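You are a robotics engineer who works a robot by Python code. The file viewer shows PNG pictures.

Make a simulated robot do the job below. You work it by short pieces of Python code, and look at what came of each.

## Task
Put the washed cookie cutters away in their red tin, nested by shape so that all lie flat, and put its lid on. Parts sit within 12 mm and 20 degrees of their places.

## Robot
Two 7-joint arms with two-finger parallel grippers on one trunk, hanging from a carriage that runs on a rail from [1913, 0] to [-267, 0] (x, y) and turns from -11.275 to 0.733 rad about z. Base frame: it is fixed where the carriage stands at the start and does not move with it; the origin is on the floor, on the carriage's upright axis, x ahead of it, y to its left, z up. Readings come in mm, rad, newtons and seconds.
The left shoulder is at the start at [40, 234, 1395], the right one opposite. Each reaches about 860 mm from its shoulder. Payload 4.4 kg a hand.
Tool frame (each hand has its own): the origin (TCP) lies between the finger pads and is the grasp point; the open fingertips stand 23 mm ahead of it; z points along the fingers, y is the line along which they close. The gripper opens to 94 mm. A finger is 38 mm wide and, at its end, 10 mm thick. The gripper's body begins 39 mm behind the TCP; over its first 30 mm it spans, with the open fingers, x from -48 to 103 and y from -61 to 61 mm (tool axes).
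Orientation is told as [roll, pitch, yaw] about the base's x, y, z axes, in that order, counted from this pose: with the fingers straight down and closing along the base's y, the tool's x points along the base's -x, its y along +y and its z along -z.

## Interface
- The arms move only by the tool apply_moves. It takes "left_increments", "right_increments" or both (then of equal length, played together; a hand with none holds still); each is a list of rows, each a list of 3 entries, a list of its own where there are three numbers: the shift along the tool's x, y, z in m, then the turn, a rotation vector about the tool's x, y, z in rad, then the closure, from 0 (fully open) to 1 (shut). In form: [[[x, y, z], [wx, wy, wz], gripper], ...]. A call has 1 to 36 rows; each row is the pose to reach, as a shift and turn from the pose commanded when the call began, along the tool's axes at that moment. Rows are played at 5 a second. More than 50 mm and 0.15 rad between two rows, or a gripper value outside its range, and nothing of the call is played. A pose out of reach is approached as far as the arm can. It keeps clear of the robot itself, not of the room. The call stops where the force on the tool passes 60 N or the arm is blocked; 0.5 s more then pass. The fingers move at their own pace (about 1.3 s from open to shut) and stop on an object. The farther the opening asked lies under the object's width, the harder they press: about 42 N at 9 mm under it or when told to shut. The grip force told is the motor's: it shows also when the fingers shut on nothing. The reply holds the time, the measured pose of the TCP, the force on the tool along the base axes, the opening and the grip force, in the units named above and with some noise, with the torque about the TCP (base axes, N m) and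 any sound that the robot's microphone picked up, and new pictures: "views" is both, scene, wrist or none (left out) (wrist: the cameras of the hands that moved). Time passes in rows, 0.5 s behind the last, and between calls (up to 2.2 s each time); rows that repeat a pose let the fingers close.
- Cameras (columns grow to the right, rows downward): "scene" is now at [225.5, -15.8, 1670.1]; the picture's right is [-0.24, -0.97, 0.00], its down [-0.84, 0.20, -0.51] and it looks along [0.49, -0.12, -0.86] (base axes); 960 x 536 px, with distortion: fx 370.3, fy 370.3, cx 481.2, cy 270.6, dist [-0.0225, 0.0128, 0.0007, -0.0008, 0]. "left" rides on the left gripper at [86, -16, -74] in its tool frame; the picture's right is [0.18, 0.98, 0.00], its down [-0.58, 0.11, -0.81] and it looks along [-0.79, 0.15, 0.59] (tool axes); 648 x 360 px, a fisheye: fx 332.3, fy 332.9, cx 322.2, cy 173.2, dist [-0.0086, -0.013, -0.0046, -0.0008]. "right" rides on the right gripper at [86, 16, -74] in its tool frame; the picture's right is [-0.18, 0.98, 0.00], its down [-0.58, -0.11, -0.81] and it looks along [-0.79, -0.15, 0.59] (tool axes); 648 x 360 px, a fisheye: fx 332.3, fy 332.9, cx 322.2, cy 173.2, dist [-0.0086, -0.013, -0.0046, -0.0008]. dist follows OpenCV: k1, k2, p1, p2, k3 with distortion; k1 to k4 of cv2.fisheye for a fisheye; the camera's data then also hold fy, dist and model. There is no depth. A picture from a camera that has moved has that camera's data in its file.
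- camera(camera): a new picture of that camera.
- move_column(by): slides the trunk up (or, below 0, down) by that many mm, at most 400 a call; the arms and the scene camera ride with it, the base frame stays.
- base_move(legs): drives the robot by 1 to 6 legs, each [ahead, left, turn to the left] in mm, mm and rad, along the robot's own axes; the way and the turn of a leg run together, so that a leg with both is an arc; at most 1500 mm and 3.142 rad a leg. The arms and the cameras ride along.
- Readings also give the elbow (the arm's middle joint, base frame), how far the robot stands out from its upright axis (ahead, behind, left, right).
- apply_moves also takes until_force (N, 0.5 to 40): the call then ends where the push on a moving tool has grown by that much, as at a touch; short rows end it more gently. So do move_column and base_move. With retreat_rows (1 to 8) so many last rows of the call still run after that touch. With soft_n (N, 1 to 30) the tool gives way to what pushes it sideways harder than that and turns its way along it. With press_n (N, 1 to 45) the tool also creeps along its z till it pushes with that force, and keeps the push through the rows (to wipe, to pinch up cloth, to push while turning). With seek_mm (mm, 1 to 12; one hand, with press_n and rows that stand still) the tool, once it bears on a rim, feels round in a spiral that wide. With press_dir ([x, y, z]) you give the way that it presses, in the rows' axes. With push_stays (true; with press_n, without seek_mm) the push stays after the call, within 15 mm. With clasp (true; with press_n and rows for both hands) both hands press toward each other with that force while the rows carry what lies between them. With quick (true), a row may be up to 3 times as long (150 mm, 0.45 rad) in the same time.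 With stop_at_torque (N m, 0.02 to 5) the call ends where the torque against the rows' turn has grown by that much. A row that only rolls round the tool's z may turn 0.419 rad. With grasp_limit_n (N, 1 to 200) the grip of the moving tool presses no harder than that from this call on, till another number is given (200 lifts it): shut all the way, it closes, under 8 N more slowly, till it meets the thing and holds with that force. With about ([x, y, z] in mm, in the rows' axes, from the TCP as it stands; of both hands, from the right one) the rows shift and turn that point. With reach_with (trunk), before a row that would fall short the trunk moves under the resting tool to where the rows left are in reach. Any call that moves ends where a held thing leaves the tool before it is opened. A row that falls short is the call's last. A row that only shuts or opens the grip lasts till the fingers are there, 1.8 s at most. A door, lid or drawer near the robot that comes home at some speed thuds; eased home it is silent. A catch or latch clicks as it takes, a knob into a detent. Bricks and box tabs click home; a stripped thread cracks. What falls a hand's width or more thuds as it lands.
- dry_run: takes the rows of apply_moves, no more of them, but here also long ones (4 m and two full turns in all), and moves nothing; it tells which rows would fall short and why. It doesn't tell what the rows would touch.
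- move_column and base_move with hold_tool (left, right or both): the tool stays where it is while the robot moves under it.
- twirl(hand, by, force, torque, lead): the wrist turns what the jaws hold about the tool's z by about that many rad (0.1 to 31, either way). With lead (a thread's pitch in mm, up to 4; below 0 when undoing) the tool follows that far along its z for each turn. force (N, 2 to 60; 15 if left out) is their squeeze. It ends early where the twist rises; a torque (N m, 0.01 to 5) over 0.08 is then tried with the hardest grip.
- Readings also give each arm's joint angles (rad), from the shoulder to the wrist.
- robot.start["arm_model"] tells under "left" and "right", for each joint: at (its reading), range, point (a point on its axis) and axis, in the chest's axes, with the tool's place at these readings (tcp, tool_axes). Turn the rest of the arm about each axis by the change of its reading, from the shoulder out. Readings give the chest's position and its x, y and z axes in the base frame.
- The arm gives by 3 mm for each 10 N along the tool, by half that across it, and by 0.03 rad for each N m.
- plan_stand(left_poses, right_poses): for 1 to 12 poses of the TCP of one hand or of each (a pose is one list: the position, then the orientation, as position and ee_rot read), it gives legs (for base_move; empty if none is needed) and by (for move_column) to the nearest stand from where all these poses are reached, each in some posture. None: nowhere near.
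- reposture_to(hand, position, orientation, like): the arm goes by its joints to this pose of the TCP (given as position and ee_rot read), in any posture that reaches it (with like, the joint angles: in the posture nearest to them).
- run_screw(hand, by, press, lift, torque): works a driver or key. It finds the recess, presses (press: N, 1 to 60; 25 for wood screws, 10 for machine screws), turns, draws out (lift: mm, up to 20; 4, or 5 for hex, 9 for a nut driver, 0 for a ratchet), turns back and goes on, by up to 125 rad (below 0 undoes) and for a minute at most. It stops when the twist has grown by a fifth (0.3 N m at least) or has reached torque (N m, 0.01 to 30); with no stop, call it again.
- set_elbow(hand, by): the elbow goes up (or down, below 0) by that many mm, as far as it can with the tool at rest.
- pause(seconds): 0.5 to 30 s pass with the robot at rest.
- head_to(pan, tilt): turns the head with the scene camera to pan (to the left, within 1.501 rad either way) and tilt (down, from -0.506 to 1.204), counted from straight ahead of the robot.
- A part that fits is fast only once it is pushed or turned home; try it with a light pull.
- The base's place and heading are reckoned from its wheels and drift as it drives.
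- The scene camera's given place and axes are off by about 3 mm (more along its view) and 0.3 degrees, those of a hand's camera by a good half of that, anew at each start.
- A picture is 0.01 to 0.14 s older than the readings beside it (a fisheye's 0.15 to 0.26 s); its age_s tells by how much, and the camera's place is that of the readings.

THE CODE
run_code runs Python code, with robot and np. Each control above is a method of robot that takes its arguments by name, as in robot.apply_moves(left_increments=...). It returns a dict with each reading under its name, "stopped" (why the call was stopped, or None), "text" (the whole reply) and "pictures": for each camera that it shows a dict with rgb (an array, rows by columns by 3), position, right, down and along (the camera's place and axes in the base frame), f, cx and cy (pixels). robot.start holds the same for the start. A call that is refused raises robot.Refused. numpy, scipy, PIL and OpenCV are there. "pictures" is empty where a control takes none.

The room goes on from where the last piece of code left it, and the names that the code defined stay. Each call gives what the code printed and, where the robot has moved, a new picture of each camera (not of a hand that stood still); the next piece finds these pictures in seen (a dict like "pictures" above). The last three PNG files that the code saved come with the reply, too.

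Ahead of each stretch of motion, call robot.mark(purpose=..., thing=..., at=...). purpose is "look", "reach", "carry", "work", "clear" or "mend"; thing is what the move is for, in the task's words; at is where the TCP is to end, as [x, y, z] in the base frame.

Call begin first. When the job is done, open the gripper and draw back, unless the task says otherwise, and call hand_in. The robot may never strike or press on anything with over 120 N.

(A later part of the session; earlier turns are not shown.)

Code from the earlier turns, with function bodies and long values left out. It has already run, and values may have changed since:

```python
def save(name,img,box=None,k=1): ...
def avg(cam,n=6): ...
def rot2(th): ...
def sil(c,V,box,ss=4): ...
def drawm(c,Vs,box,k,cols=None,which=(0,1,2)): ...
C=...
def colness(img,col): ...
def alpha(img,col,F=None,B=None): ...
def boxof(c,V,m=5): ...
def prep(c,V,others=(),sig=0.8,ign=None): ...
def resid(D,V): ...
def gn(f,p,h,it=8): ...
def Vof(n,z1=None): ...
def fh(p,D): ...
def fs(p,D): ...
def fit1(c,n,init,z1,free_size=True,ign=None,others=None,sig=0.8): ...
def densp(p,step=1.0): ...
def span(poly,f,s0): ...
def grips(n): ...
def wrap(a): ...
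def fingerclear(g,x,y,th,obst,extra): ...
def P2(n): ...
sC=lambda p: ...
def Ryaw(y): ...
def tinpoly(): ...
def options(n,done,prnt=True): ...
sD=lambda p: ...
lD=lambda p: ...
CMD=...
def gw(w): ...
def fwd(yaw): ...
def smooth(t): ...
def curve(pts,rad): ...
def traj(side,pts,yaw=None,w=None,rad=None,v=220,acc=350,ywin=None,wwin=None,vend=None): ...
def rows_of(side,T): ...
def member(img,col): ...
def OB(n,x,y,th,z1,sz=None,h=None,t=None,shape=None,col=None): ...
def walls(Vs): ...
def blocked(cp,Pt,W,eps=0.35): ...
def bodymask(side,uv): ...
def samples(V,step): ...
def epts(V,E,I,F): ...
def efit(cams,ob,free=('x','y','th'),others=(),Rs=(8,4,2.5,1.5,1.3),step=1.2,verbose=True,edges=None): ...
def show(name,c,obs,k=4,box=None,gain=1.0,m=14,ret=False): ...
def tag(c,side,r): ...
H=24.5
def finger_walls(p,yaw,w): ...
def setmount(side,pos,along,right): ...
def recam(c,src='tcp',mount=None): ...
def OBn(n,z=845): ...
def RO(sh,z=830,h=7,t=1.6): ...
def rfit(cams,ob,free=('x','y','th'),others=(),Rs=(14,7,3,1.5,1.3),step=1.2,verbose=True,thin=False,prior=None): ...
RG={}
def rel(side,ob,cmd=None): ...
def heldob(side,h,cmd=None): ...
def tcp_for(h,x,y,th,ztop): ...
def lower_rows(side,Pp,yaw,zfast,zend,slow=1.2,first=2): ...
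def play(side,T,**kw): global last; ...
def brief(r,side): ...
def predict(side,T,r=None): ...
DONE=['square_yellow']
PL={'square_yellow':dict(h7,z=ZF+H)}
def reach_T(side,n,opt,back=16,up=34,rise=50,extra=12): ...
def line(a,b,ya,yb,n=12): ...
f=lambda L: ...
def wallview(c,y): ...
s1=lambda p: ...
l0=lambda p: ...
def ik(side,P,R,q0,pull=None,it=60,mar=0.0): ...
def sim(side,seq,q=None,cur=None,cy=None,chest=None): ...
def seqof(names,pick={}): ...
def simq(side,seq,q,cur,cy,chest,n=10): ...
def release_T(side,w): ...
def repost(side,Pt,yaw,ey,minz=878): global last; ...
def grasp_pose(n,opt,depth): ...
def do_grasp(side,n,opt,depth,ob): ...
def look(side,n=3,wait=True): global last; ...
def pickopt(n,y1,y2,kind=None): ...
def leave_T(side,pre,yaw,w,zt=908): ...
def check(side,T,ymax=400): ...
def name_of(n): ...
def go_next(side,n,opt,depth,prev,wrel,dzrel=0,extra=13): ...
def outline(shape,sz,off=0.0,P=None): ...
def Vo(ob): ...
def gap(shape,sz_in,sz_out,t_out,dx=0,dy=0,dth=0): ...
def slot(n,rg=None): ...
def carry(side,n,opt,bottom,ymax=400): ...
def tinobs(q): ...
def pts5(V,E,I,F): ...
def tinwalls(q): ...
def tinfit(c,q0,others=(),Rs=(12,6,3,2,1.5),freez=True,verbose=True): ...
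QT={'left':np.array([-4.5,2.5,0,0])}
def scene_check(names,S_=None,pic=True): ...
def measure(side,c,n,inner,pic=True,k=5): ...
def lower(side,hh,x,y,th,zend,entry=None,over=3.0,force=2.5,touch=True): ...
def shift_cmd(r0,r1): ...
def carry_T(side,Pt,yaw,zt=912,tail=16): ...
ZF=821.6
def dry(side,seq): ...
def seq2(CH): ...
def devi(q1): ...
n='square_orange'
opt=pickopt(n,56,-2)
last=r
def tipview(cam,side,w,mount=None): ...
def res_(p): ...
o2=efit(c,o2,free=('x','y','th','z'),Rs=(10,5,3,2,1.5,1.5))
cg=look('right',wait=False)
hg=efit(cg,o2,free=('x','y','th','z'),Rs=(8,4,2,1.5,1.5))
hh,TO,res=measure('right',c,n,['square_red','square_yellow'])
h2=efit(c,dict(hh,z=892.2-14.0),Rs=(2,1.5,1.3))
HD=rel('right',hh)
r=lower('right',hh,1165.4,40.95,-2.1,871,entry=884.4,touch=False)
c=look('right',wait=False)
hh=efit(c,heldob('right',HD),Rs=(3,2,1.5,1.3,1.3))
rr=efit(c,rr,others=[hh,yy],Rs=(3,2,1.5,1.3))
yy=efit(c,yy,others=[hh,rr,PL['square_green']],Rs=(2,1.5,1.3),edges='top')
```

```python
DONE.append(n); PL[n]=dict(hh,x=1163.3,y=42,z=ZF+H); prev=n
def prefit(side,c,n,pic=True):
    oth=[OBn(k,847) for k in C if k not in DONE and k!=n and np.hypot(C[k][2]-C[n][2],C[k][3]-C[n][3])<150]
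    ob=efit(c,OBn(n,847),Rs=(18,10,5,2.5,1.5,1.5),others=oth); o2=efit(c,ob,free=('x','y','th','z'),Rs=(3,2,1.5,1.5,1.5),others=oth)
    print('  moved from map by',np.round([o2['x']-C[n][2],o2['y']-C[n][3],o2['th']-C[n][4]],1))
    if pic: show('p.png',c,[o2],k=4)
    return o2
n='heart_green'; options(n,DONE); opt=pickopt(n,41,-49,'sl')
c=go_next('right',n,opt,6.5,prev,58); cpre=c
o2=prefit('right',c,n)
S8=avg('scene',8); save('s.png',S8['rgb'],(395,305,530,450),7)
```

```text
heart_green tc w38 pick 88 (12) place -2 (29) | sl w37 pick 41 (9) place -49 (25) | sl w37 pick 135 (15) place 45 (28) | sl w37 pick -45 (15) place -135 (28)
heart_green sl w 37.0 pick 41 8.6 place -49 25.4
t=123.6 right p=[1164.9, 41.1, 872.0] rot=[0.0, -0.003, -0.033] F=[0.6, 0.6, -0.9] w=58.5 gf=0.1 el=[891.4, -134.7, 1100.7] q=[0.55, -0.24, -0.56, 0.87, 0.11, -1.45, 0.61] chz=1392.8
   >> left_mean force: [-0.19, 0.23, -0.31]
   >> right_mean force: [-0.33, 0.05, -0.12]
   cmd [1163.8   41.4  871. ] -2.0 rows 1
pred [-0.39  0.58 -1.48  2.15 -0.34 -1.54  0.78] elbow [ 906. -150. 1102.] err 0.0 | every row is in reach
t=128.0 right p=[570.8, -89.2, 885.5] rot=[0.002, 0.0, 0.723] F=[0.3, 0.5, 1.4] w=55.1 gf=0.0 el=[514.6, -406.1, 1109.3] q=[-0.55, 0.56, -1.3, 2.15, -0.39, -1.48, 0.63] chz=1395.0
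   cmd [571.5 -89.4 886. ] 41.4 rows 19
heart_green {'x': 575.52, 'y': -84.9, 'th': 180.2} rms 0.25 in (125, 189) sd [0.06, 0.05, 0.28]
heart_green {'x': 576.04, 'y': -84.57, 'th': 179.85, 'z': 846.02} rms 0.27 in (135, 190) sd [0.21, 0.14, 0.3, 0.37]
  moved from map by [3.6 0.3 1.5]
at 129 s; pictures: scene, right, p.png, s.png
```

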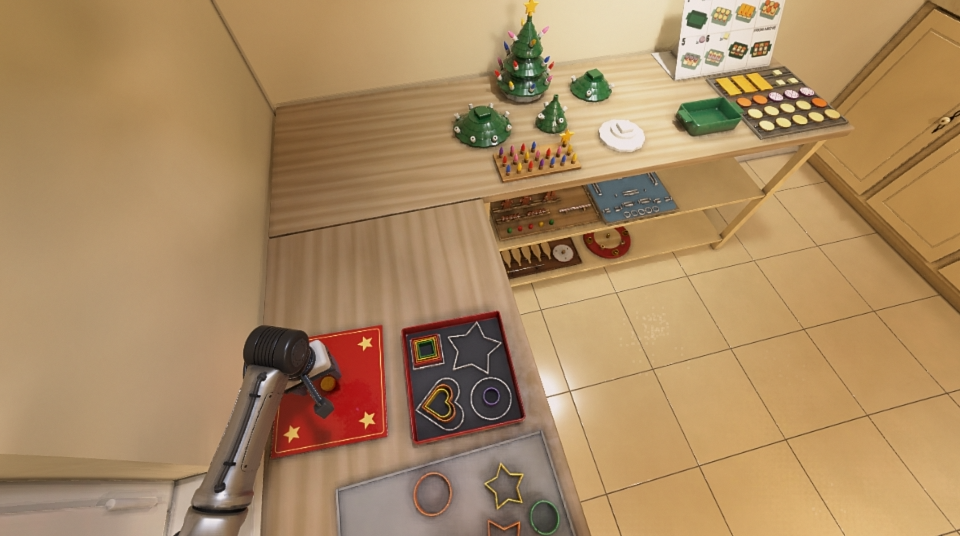

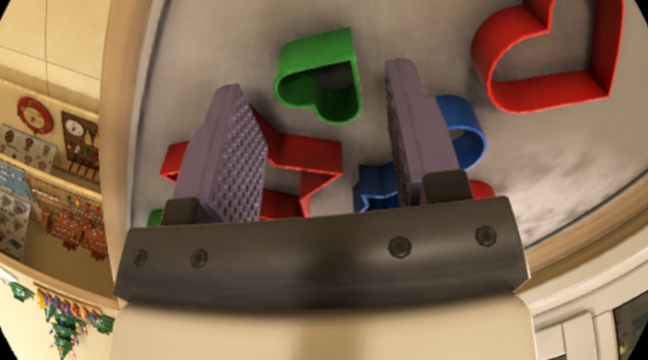

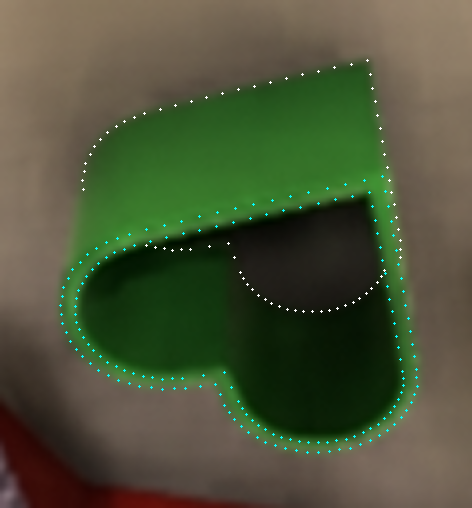

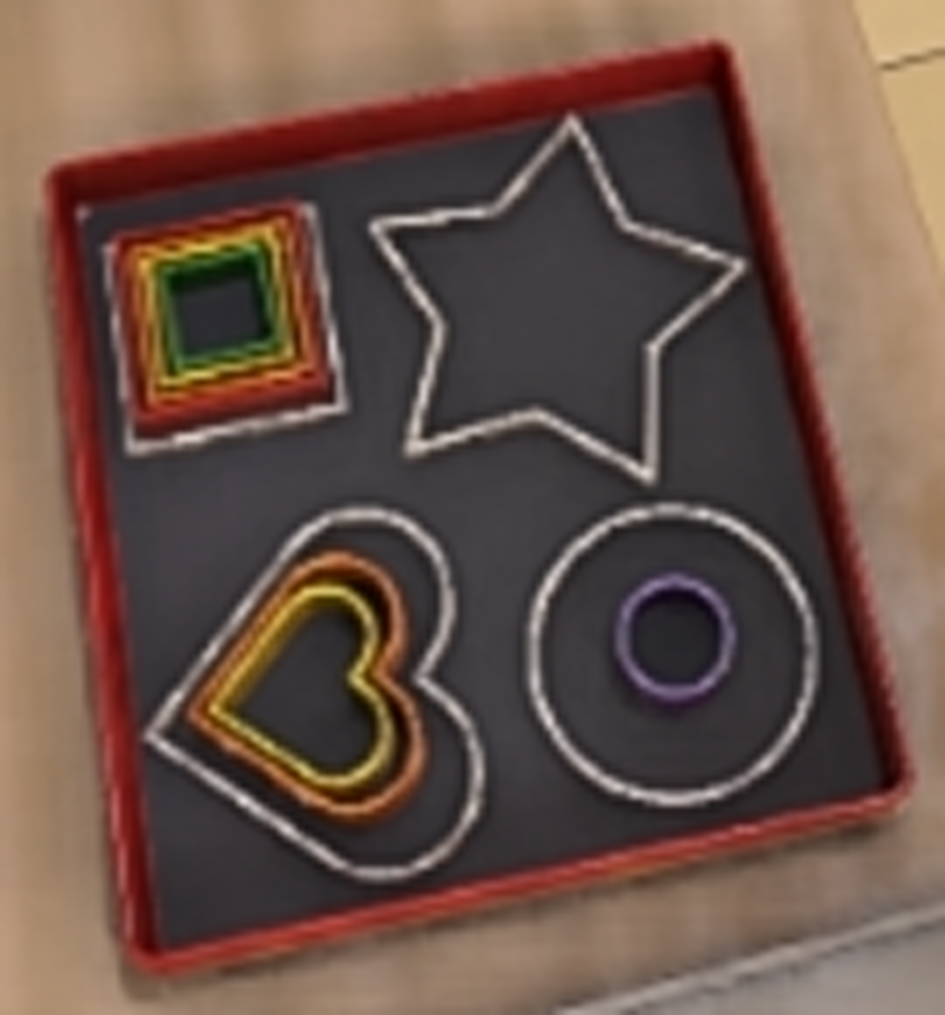

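```python
print(last['right_gripper_width'])
_traj=traj
def traj(side,pts,yaw=None,w=None,wwin=None,**kw):
    T=_traj(side,pts,yaw=yaw,w=None,**kw)
    if w is None: return T
    a=(wwin or (0,0))[0]; p=CMD[side]['p']; d=0; out=[]
    for q_,y,g in T:
        d+=np.linalg.norm(q_-p); p=q_; out.append((q_,y,gw(w) if d>=a else g))
    return out
scene_check(['circle_purple'],S8,pic=False)
def grab(side,n,opt,depth,o2,wlo=-3,whi=1.5):
    global HD,cg
    r=do_grasp(side,n,opt,depth,o2); dw=r[side+'_gripper_width']-opt[1]['w']; print('  width - model',round(dw,1))
    cg=look(side,wait=False); hg=efit(cg,dict(o2,th=o2['th'] if o2['shape']!='circle' else CMD[side]['yaw']),free=('x','y','th','z'),Rs=(8,4,2,1.5,1.5)); HD=rel(side,hg)
    print('  held',HD['d'].round(2),round(HD['dz'],2),round(HD['th'],2)); assert wlo<dw<whi and not r['stopped']
    return hg
hg=grab('right',n,opt,6.5,o2)
RG['heart'].update(x=1038.5,y=26.5)
c=carry('right',n,opt,854)
hh,TO,res=measure('right',c,n,['heart_yellow','heart_orange'])
```

```text
52.4
circle_purple off its slot by [-0.1  0.2] 0 (56, 80) 0.22
t=131.2 right p=[575.0, -87.8, 860.4] rot=[0.0, 0.001, 0.746] F=[0.1, 0.2, -0.7] w=36.3 gf=12.4 el=[517.5, -401.8, 1099.1] q=[-0.52, 0.55, -1.29, 2.08, -0.36, -1.43, 0.61] chz=1395.0
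   cmd [575.3 -89.2 862.1] 42.9 rows 5
  width - model -0.7
heart_green {'x': 575.51, 'y': -85.83, 'th': 180.29, 'z': 847.79} rms 0.27 in (95, 161) sd [0.21, 0.11, 0.36, 0.25]
  held [2.47 2.31] -14.31 137.35
pred [ 0.17 -0.17 -0.6   1.48 -0.04 -1.72  1.48] elbow [ 769. -153. 1039.] err 0.0 | every row is in reach
t=135.8 right p=[1035.4, 34.2, 893.7] rot=[0.003, 0.002, -0.859] F=[-0.3, 1.0, -0.3] w=36.3 gf=12.2 el=[772.5, -155.8, 1035.0] q=[0.18, -0.16, -0.62, 1.48, -0.02, -1.72, 1.49] chz=1395.3
   cmd [1035.5   35.8  892.8] -49.4 rows 21
heart_green {'x': 1038.87, 'y': 35.03, 'th': 87.77, 'z': 877.08} rms 0.23 in (96, 162) sd [0.09, 0.15, 0.29, 0.18]
  held [2.77 2.11] -15.73 137.22 | at grip [2.47 2.31] -14.31 137.35
tin [-4.74  1.13 -0.09 -0.82] rms 0.17 in 314 {'star': 55, 'circle': 95, 'square': 87, 'heart': 85} sd [0.04 0.05 0.02 0.06]
  slot by ridges [1038.88   35.01   87.67]
heart_yellow {'x': 1039.87, 'y': 33.05, 'th': 85.72} rms 0.26 in (54, 103) sd [0.07, 0.17, 0.46]
heart_yellow {'x': 1039.79, 'y': 33.94, 'th': 87.78, 'z': 847.42} rms 0.19 in (74, 108) sd [0.12, 0.2, 0.25, 0.36]
  slot by heart_yellow [1040.04   35.24] z 847.1
  slot by heart_yellow [1039.87   36.14] z 847.4
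heart_orange {'x': 1040.05, 'y': 31.54, 'th': 87.7} rms 0.22 in (103, 139) sd [0.07, 0.07, 0.17]
heart_orange {'x': 1039.59, 'y': 32.04, 'th': 87.84, 'z': 848.41} rms 0.2 in (100, 140) sd [0.1, 0.16, 0.17, 0.31]
  slot by heart_orange [1040.23   35.94] z 847.1
  slot by heart_orange [1039.76   36.44] z 848.4
at 136 s; pictures: scene, right, a.png
```

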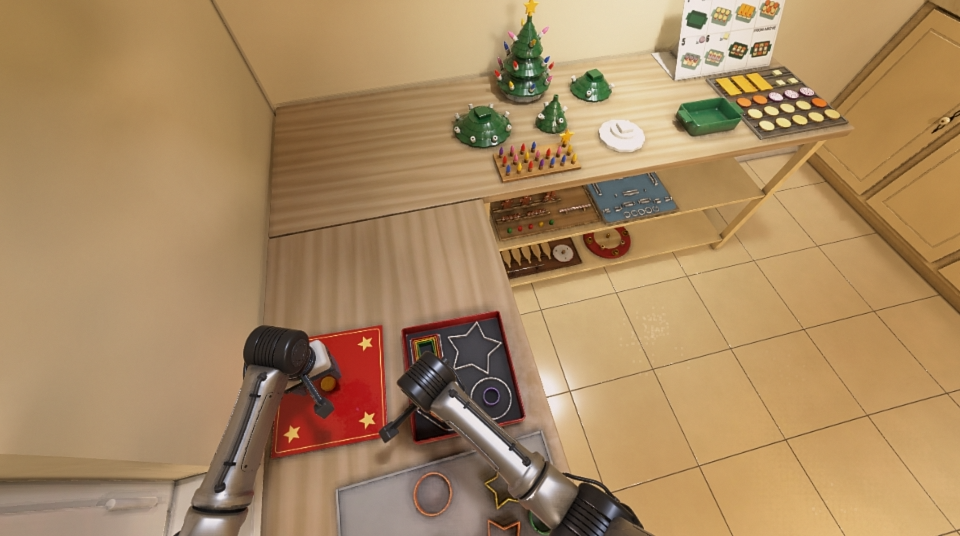

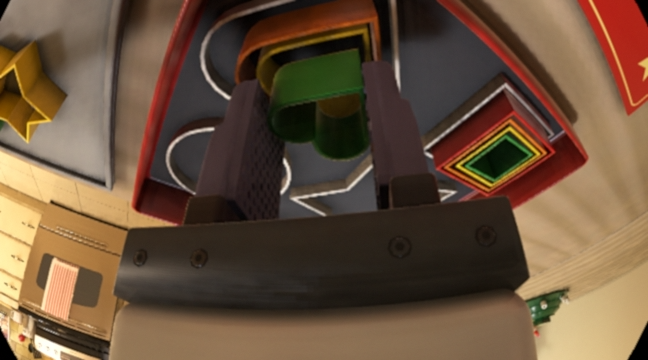

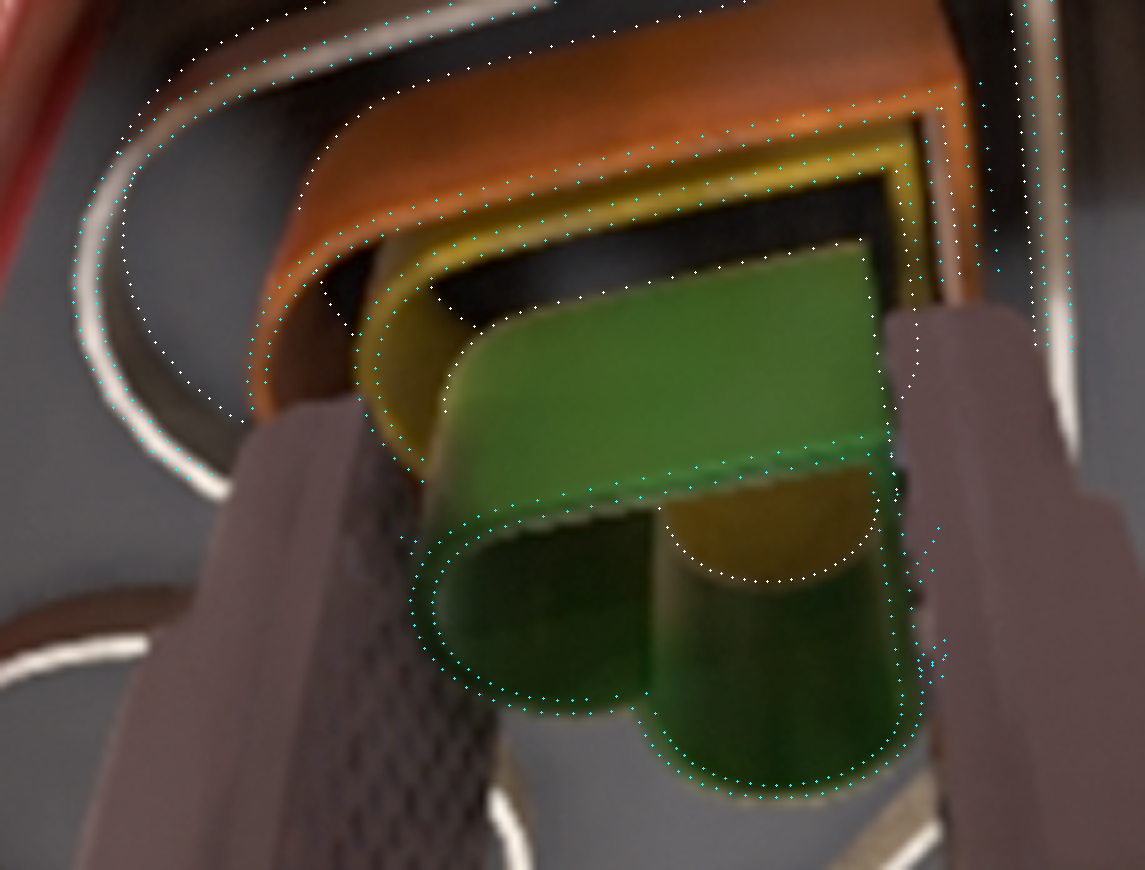

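```python
hh=efit(c,dict(hh,z=CMD['right']['p'][2]-14.6),Rs=(3,2,1.5,1.3)); HD=rel('right',hh)
r=lower('right',hh,1040.1,35.2,87.7,871,entry=884.5,touch=False)
c=look('right',wait=False)
hh=efit(c,heldob('right',HD),Rs=(3,2,1.5,1.3,1.3))
yy=efit(c,dict(res[0][1],z=846),others=[hh,res[1][1]],Rs=(3,2,1.5,1.3),edges='top')
show('a.png',c,[hh,yy],k=5,gain=1.6)
```

```text
heart_green {'x': 1038.5, 'y': 35.71, 'th': 87.68} rms 0.32 in (72, 162) sd [0.06, 0.08, 0.33]
shift [ 1.6 -0.5] turn 0.02
t=138.1 right p=[1038.7, 34.5, 871.4] rot=[0.003, 0.002, -0.859] F=[0.3, 0.9, -0.4] w=36.3 gf=12.1 el=[772.4, -155.7, 1040.2] q=[0.18, -0.16, -0.62, 1.41, -0.02, -1.65, 1.48] chz=1395.3
   cmd [1037.1   35.3  871. ] -49.4 rows 8
heart_green {'x': 1040.39, 'y': 34.87, 'th': 84.92} rms 0.39 in (63, 165) sd [0.08, 0.08, 0.37]
heart_yellow {'x': 1040.6, 'y': 32.79, 'th': 87.2} rms 0.0 in (2, 43) sd [3.95, 4.35, 1.65]
at 138 s; pictures: scene, right, a.png
```

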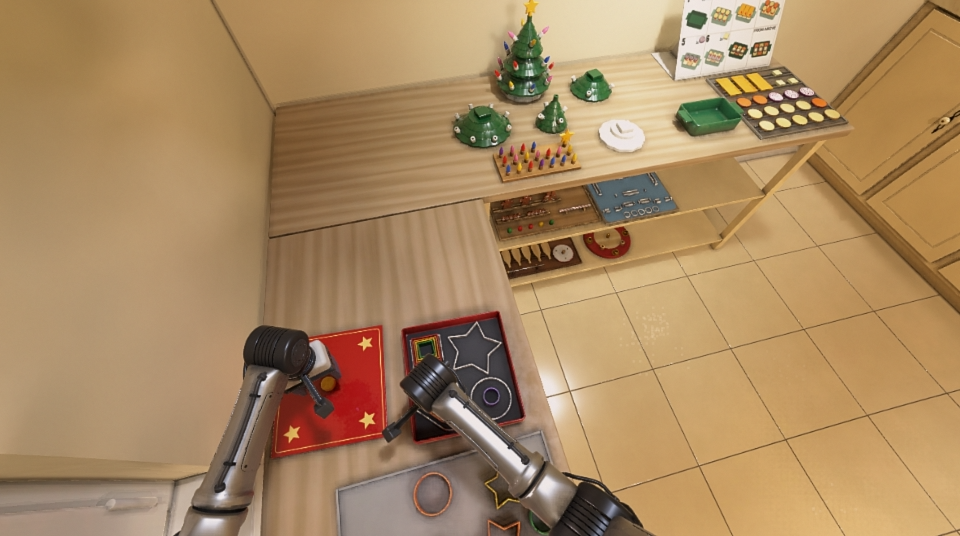

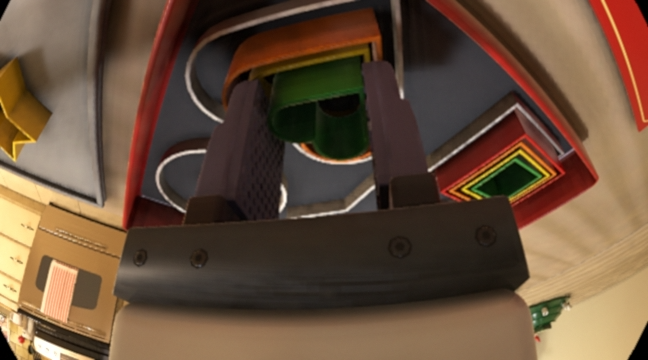

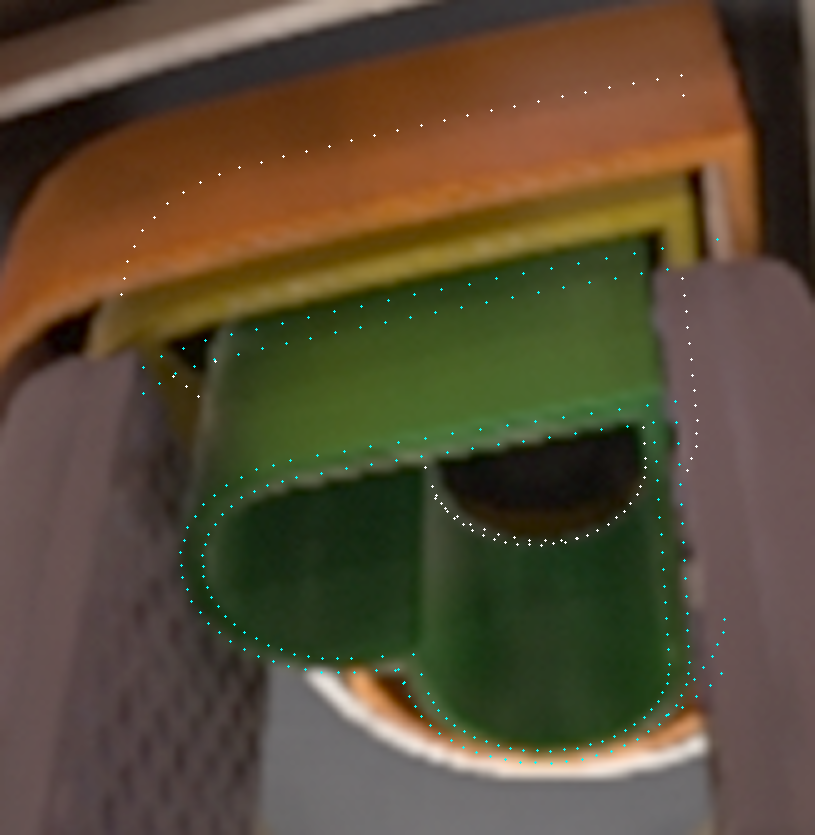

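```python
DONE.append(n); PL[n]=dict(hh,x=1038,y=35.8,th=87.7,z=ZF+H); prev=n
n='heart_red'; options(n,DONE); opt=pickopt(n,54,45,'sl')
c=go_next('right',n,opt,8,prev,43); cpre=c; print(last['right_gripper_width'])
o2=prefit('right',c,n)
S8=avg('scene',8); save('s.png',S8['rgb'],(395,305,530,450),7)
```

```text
heart_red sl w81 pick -40 (34) place -49 (4) | sl w81 pick 54 (3) place 45 (12) | tc w84 pick 7 (33) place -2 (1) | sl w81 pick 140 (34) place 131 (4)
heart_red sl w 81.1 pick 54 3.1 place 45 12.4
t=138.9 right p=[1038.7, 34.6, 871.5] rot=[0.003, 0.002, -0.859] F=[0.1, -0.6, 0.4] w=43.1 gf=0.0 el=[772.4, -155.7, 1040.2] q=[0.18, -0.16, -0.62, 1.41, -0.02, -1.65, 1.48] chz=1395.3
   >> left_mean force: [0.08, 0.02, 0.21]
   >> right_mean force: [0.09, -0.04, 0.0]
   cmd [1037.1   35.3  871. ] -49.4 rows 1
pred [-0.29  0.31 -1.79  1.91 -0.36 -1.66  0.83] elbow [ 773. -157. 1039.] err 0.0 | every row is in reach
t=143.6 right p=[495.2, -0.4, 887.9] rot=[-0.003, -0.002, 0.933] F=[-0.1, 0.1, -0.6] w=93.8 gf=0.2 el=[567.8, -318.3, 1045.4] q=[-0.29, 0.31, -1.81, 1.92, -0.36, -1.68, 0.83] chz=1394.5
   cmd [496.   -0.9 886. ] 53.8 rows 21
93.8
heart_red {'x': 487.57, 'y': -4.82, 'th': 97.34} rms 0.19 in (278, 337) sd [0.04, 0.04, 0.08]
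heart_red {'x': 487.58, 'y': -4.81, 'th': 97.34, 'z': 846.99} rms 0.19 in (278, 337) sd [0.05, 0.06, 0.09, 0.08]
  moved from map by [ 1.5 -1.1  0.5]
at 144 s; pictures: scene, right, p.png, s.png
```

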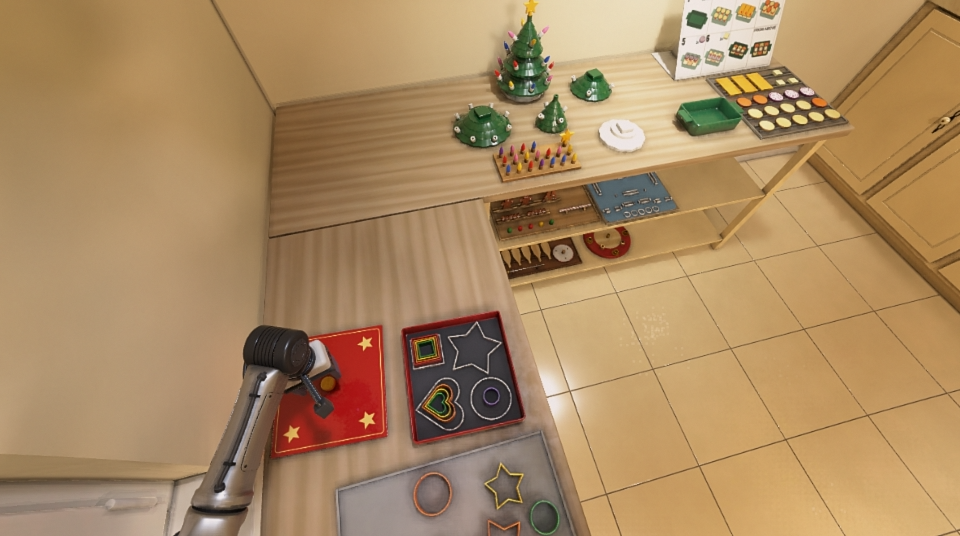

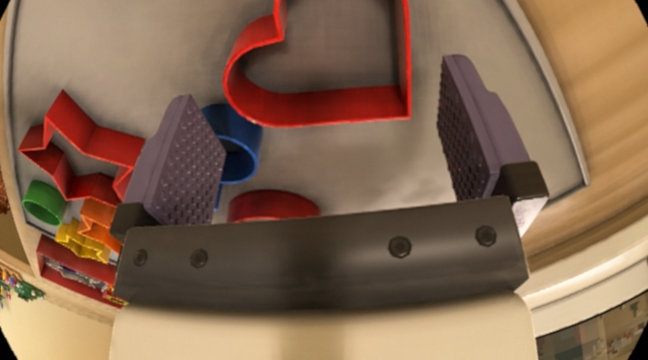

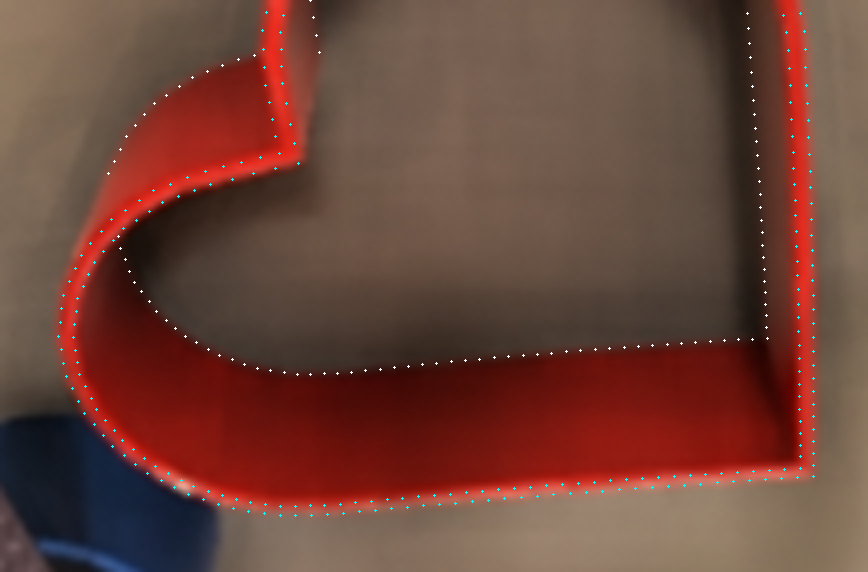

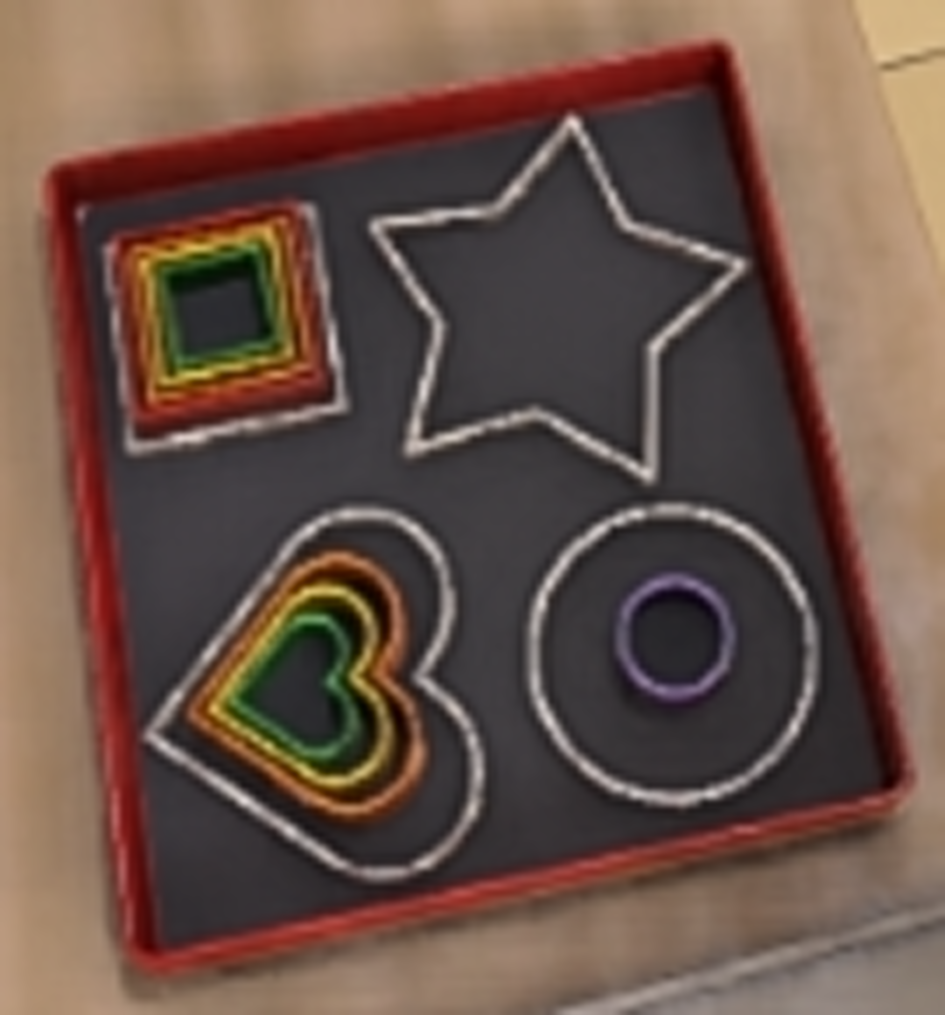

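```python
g=dict(opt[1]); g['tcp']=g['tcp']-8*fwd(g['f'])[:2]; C['circle_blue'][2:4]=[573,-5.3]
ob2=np.vstack([tinpoly()]+[densp(Vo(v)[0][:,:2]) for k,v in PL.items() if v['shape']!='heart'])
print('pick',fingerclear(g,o2['x'],o2['y'],o2['th'],P2('circle_blue'),7),'place',fingerclear(g,*slot(n),ob2,3))
opt=(0,g)+opt[2:]
hg=grab('right',n,opt,8,o2)
RG['heart'].update(x=1038.8,y=26.8)
c=carry('right',n,opt,853)
for k in ('heart_yellow','heart_orange','heart_green'): PL[k].update(x=PL[k]['x']+1)
hh,TO,res=measure('right',c,n,['heart_orange','heart_yellow'],k=4)
```

```text
pick 9.079242981234094 place 16.83641893590698
t=146.7 right p=[491.3, -10.8, 860.0] rot=[-0.004, -0.002, 0.951] F=[0.0, 1.1, -0.2] w=80.7 gf=11.8 el=[572.7, -325.2, 1045.4] q=[-0.28, 0.33, -1.8, 1.84, -0.35, -1.59, 0.84] chz=1394.5
   cmd [492.8  -8.4 860.6] 54.2 rows 5
  width - model -0.4
heart_red {'x': 489.37, 'y': -2.64, 'th': 97.03, 'z': 849.1} rms 0.21 in (324, 413) sd [0.04, 0.04, 0.07, 0.07]
  held [2.66 6.1 ] -11.5 42.78
pred [ 0.45  0.11 -1.06  1.48  0.45 -1.62  0.24] elbow [ 860. -249. 1064.] err 0.0 | every row is in reach
t=150.9 right p=[1042.1, 21.0, 887.1] rot=[-0.001, 0.003, 0.79] F=[-0.2, -0.9, 0.8] w=80.7 gf=12.5 el=[859.2, -249.0, 1066.0] q=[0.46, 0.11, -1.06, 1.48, 0.45, -1.62, 0.23] chz=1394.8
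   cmd [1041.3   22.9  889. ] 45.1 rows 19
heart_red {'x': 1038.9, 'y': 28.77, 'th': 87.76, 'z': 877.64} rms 0.27 in (306, 412) sd [0.05, 0.05, 0.08, 0.07]
  held [2.44 5.86] -11.36 42.65 | at grip [2.66 6.1 ] -11.5 42.78
tin [-3.42  3.95 -0.06  0.19] rms 0.19 in 309 {'star': 199, 'circle': 53, 'square': 4, 'heart': 63} sd [0.1  0.04 0.03 0.09]
  slot by ridges [1039.91   31.2    87.7 ]
heart_orange {'x': 1040.24, 'y': 32.58, 'th': 87.35} rms 0.27 in (122, 155) sd [0.07, 0.06, 0.18]
heart_orange {'x': 1040.51, 'y': 32.89, 'th': 87.12, 'z': 846.65} rms 0.25 in (124, 155) sd [0.13, 0.13, 0.18, 0.18]
  slot by heart_orange [1040.14   30.39] z 847.1
  slot by heart_orange [1040.4    30.69] z 846.7
heart_yellow {'x': 1040.49, 'y': 34.91, 'th': 88.44} rms 0.29 in (108, 156) sd [0.06, 0.07, 0.28]
heart_yellow {'x': 1041.09, 'y': 35.65, 'th': 87.93, 'z': 846.09} rms 0.18 in (96, 120) sd [0.15, 0.17, 0.28, 0.33]
  slot by heart_yellow [1040.37   30.52] z 847.1
  slot by heart_yellow [1040.93   31.25] z 846.1
at 151 s; pictures: scene, right, a.png
```

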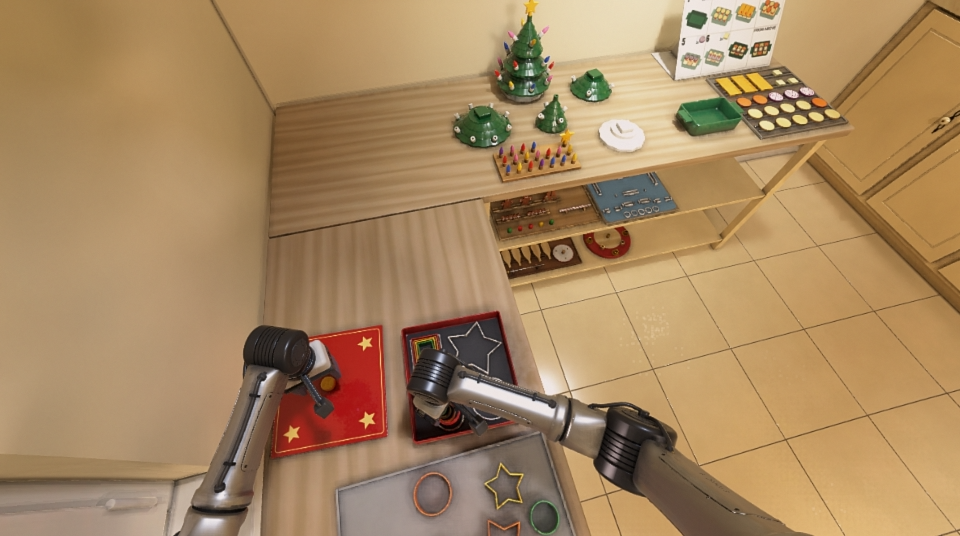

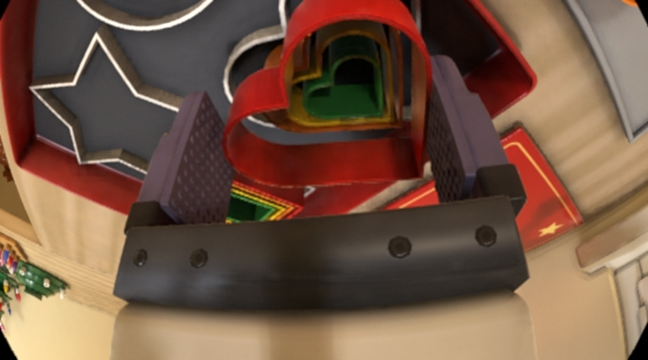

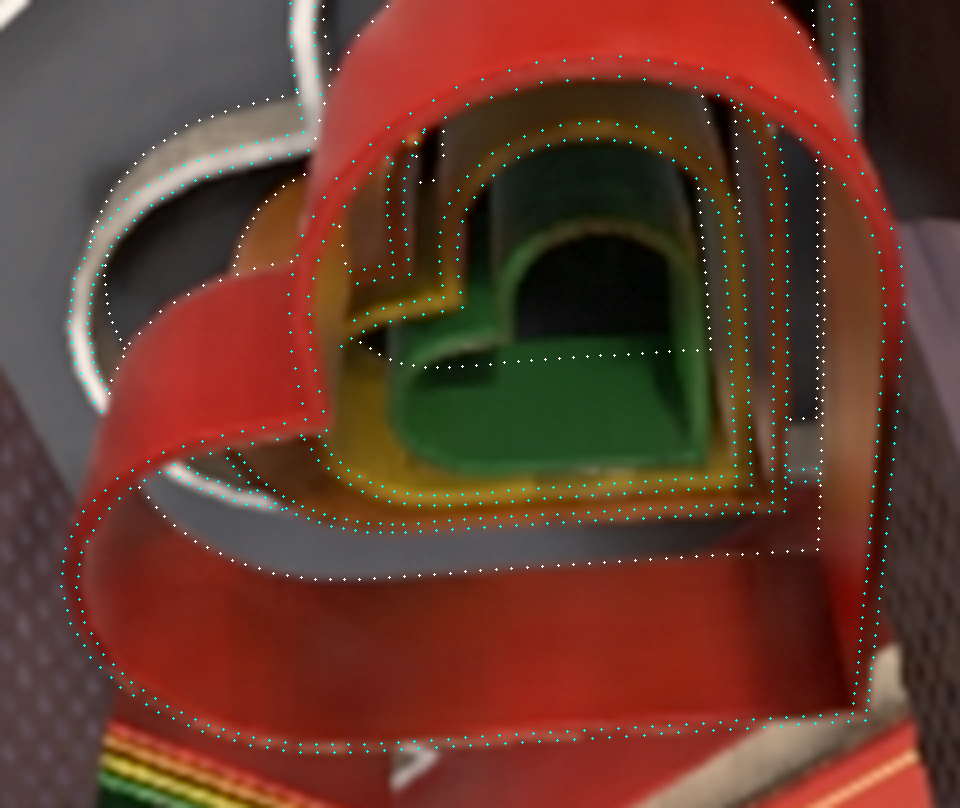

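```python
HD=rel('right',hh)
r=lower('right',hh,hh['x']+0.3,hh['y']+1.5,87.6,858.5,entry=882)
c=look('right',wait=False)
hh,TO,res=measure('right',c,n,['heart_orange','heart_yellow'],k=4)
```

```text
shift [0.3 1.5] turn -0.16
t=154.7 right p=[1042.8, 23.8, 857.9] rot=[-0.002, 0.0, 0.781] F=[0.4, -0.6, 1.2] w=80.7 gf=12.4 el=[858.9, -243.5, 1061.3] q=[0.44, 0.09, -1.08, 1.38, 0.43, -1.53, 0.22] chz=1394.8
   >> stopped in row 14 (right hand): the force on the tool changed by as much as was asked; the commanded pose now lies on the row's line, as far along as the tool got
   cmd [1041.6   24.4  857.9] 45.0 rows 14
heart_red {'x': 1040.16, 'y': 30.58, 'th': 86.62, 'z': 844.46} rms 0.32 in (173, 413) sd [0.07, 0.06, 0.11, 0.09]
  held [3.34 5.4 ] -13.45 41.67 | at grip [2.44 5.86] -11.36 42.65
tin [-4.09  3.11  0.32 -0.6 ] rms 0.21 in 307 {'star': 181, 'circle': 81, 'square': 9, 'heart': 55} sd [0.09 0.04 0.03 0.07]
  slot by ridges [1038.92   29.99   88.09]
heart_orange {'x': 1039.26, 'y': 31.03, 'th': 87.96} rms 0.41 in (126, 204) sd [0.04, 0.04, 0.12]
heart_orange {'x': 1039.61, 'y': 31.46, 'th': 87.95, 'z': 846.35} rms 0.2 in (195, 204) sd [0.06, 0.05, 0.1, 0.07]
  slot by heart_orange [1039.19   28.84] z 847.1
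  slot by heart_orange [1039.53   29.26] z 846.4
heart_yellow {'x': 1039.48, 'y': 33.41, 'th': 87.94} rms 0.27 in (84, 158) sd [0.04, 0.05, 0.18]
heart_yellow {'x': 1040.08, 'y': 34.24, 'th': 88.22, 'z': 845.79} rms 0.17 in (154, 158) sd [0.08, 0.07, 0.14, 0.1]
  slot by heart_yellow [1039.32   29.02] z 847.1
  slot by heart_yellow [1039.95   29.84] z 845.8
at 155 s; pictures: scene, right, a.png
```

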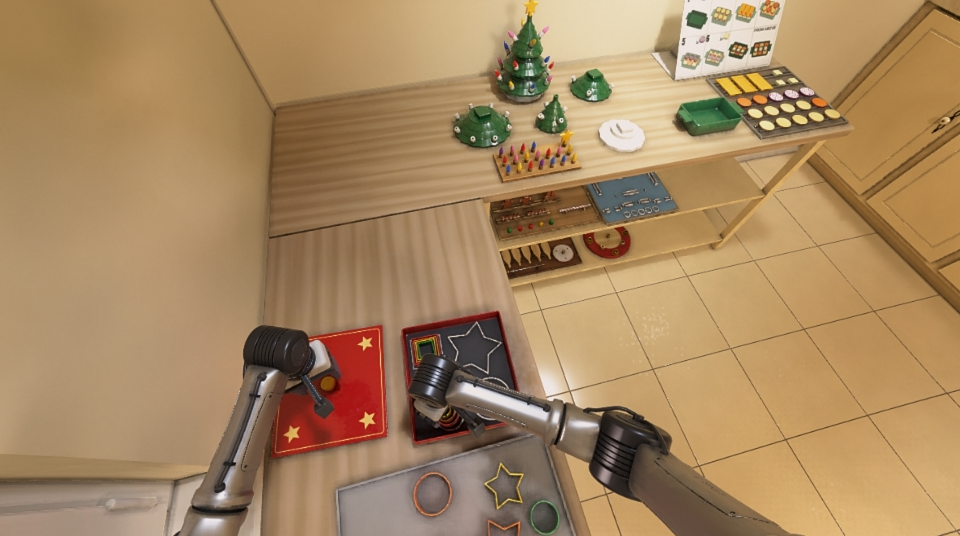

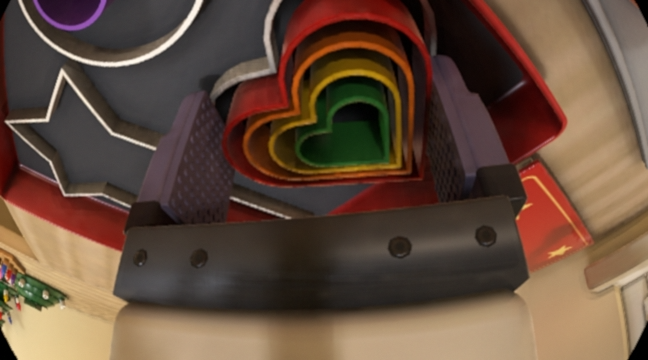

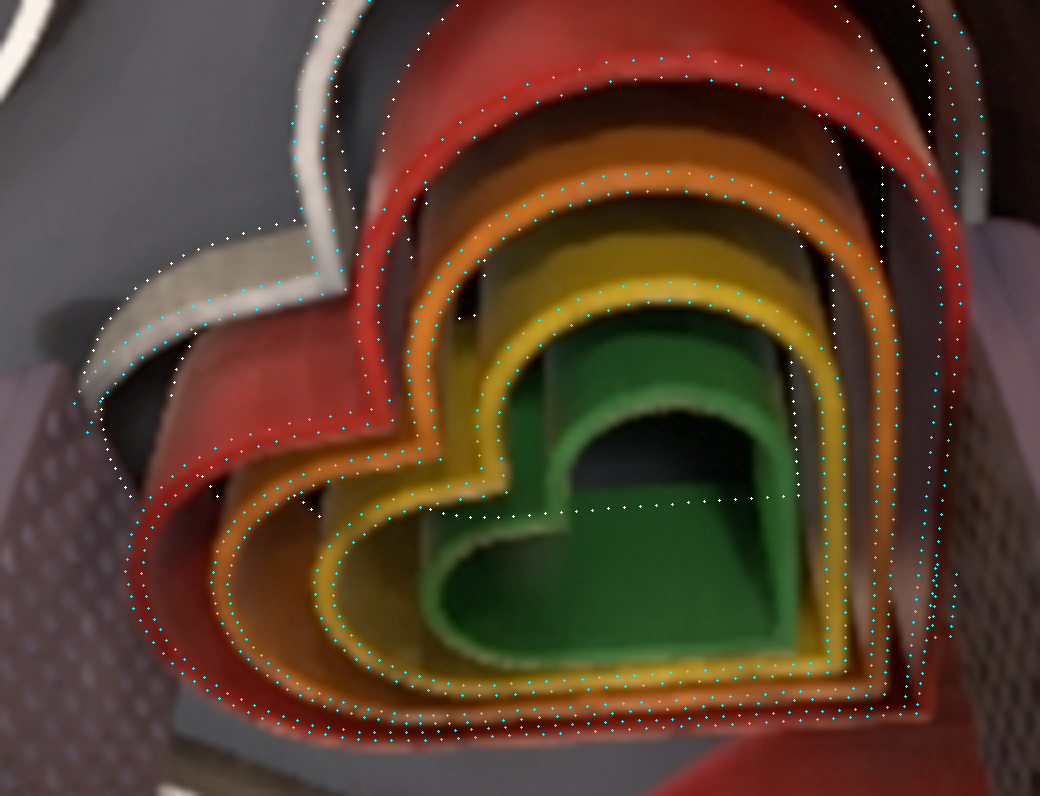

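```python
DONE.append(n); PL[n]=dict(heldob('right',HD),z=ZF+H); PL['heart_orange']=res[0][1]; PL['heart_yellow']=res[1][1]; prev=n
PL['circle_purple'].update(x=1027,y=-77.5,z=ZF+H)
n='circle_blue'; options(n,DONE); opt=pickopt(n,15,0)
c=go_next('right',n,opt,8,prev,87); cpre=c; print(last['right_gripper_width'])
o2=prefit('right',c,n)
S8=avg('scene',8); save('s.png',S8['rgb'],(395,305,530,450),7)
assert np.hypot(o2['x']-C[n][2],o2['y']-C[n][3])<6 and abs(o2['z']-847)<3
hg=grab('right',n,opt,8,o2)
RG['circle'].update(x=1026.8,y=-77.5)
c=carry('right',n,opt,853)
hh,TO,res=measure('right',c,n,['circle_purple'],k=4)
```

```text
circle_blue c w44 pick 0 (28) place 0 (20) | c w44 pick 15 (22) place 0 (20) | c w44 pick -15 (24) place 0 (20) | c w44 pick 0 (28) place 15 (16)
circle_blue c w 43.9 pick 15 21.5 place 0 20.4
t=155.2 right p=[1042.1, 23.9, 857.8] rot=[-0.002, 0.0, 0.781] F=[0.0, 0.6, -0.6] w=86.5 gf=0.1 el=[856.8, -241.3, 1059.9] q=[0.44, 0.09, -1.08, 1.38, 0.43, -1.53, 0.22] chz=1394.8
   >> left_mean force: [-0.48, -0.24, 0.19]
   >> right_mean force: [-0.16, 0.16, 0.38]
   cmd [1041.6   24.4  857.9] 45.0 rows 1
pred [-0.39  0.35 -1.48  2.01 -0.36 -1.63  1.2 ] elbow [ 857. -243. 1062.] err 0.0 | every row is in reach
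t=159.0 right p=[567.5, -4.7, 883.9] rot=[-0.003, -0.002, 0.262] F=[0.5, 0.7, -0.2] w=56.5 gf=0.0 el=[539.6, -330.2, 1060.2] q=[-0.4, 0.35, -1.48, 2.01, -0.38, -1.62, 1.19] chz=1393.6
   cmd [569.1  -6.3 886. ] 15.0 rows 17
56.5
circle_blue {'x': 576.0, 'y': -6.62} rms 0.39 in (153, 221) sd [0.04, 0.06]
circle_blue {'x': 574.97, 'y': -6.68, 'z': 848.52} rms 0.15 in (210, 221) sd [0.1, 0.04, 0.13]
  moved from map by [ 2.  -1.4  0. ]
t=162.4 right p=[570.8, -6.5, 861.0] rot=[-0.001, -0.002, 0.264] F=[1.4, 0.3, -0.7] w=42.5 gf=12.8 el=[552.1, -329.1, 1056.1] q=[-0.38, 0.35, -1.48, 1.94, -0.35, -1.56, 1.21] chz=1393.8
   cmd [571.1  -7.7 860.6] 15.0 rows 5
  width - model -1.4
circle_blue {'x': 575.03, 'y': -7.02, 'z': 848.04} rms 0.18 in (177, 216) sd [0.11, 0.05, 0.12]
  held [ 3.98 -0.34] -12.56 0.0
pred [ 0.24  0.26 -0.8   1.71  0.36 -1.69  0.82] elbow [ 792. -308. 1042.] err 0.0 | every row is in reach
t=166.2 right p=[1022.5, -76.7, 889.3] rot=[-0.004, -0.001, -0.003] F=[0.8, 0.2, -1.0] w=42.4 gf=11.9 el=[789.6, -306.3, 1040.9] q=[0.24, 0.25, -0.8, 1.71, 0.35, -1.69, 0.81] chz=1395.1
   cmd [1022.8  -77.2  890.1] 0.0 rows 17
circle_blue {'x': 1026.65, 'y': -77.55, 'z': 877.56} rms 0.24 in (169, 216) sd [0.15, 0.06, 0.18]
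  held [ 3.83 -0.39] -12.5 0.0 | at grip [ 3.98 -0.34] -12.56 0
tin [-2.86  2.66  0.22  0.26] rms 0.16 in 193 {'star': 45, 'circle': 61, 'square': 10, 'heart': 79} sd [0.07 0.05 0.04 0.08]
  slot by ridges [1028.63  -77.38    0.22]
circle_purple {'x': 1029.14, 'y': -77.88} rms 0.26 in (22, 63) sd [0.2, 0.15]
circle_purple {'x': 1030.64, 'y': -78.62, 'z': 845.01} rms 0.19 in (23, 62) sd [1.01, 0.44, 1.21]
  slot by circle_purple [1029.14  -77.88] z 847.1
  slot by circle_purple [1030.64  -78.62] z 845.0
at 167 s; pictures: scene, right, p.png, s.png, a.png
```

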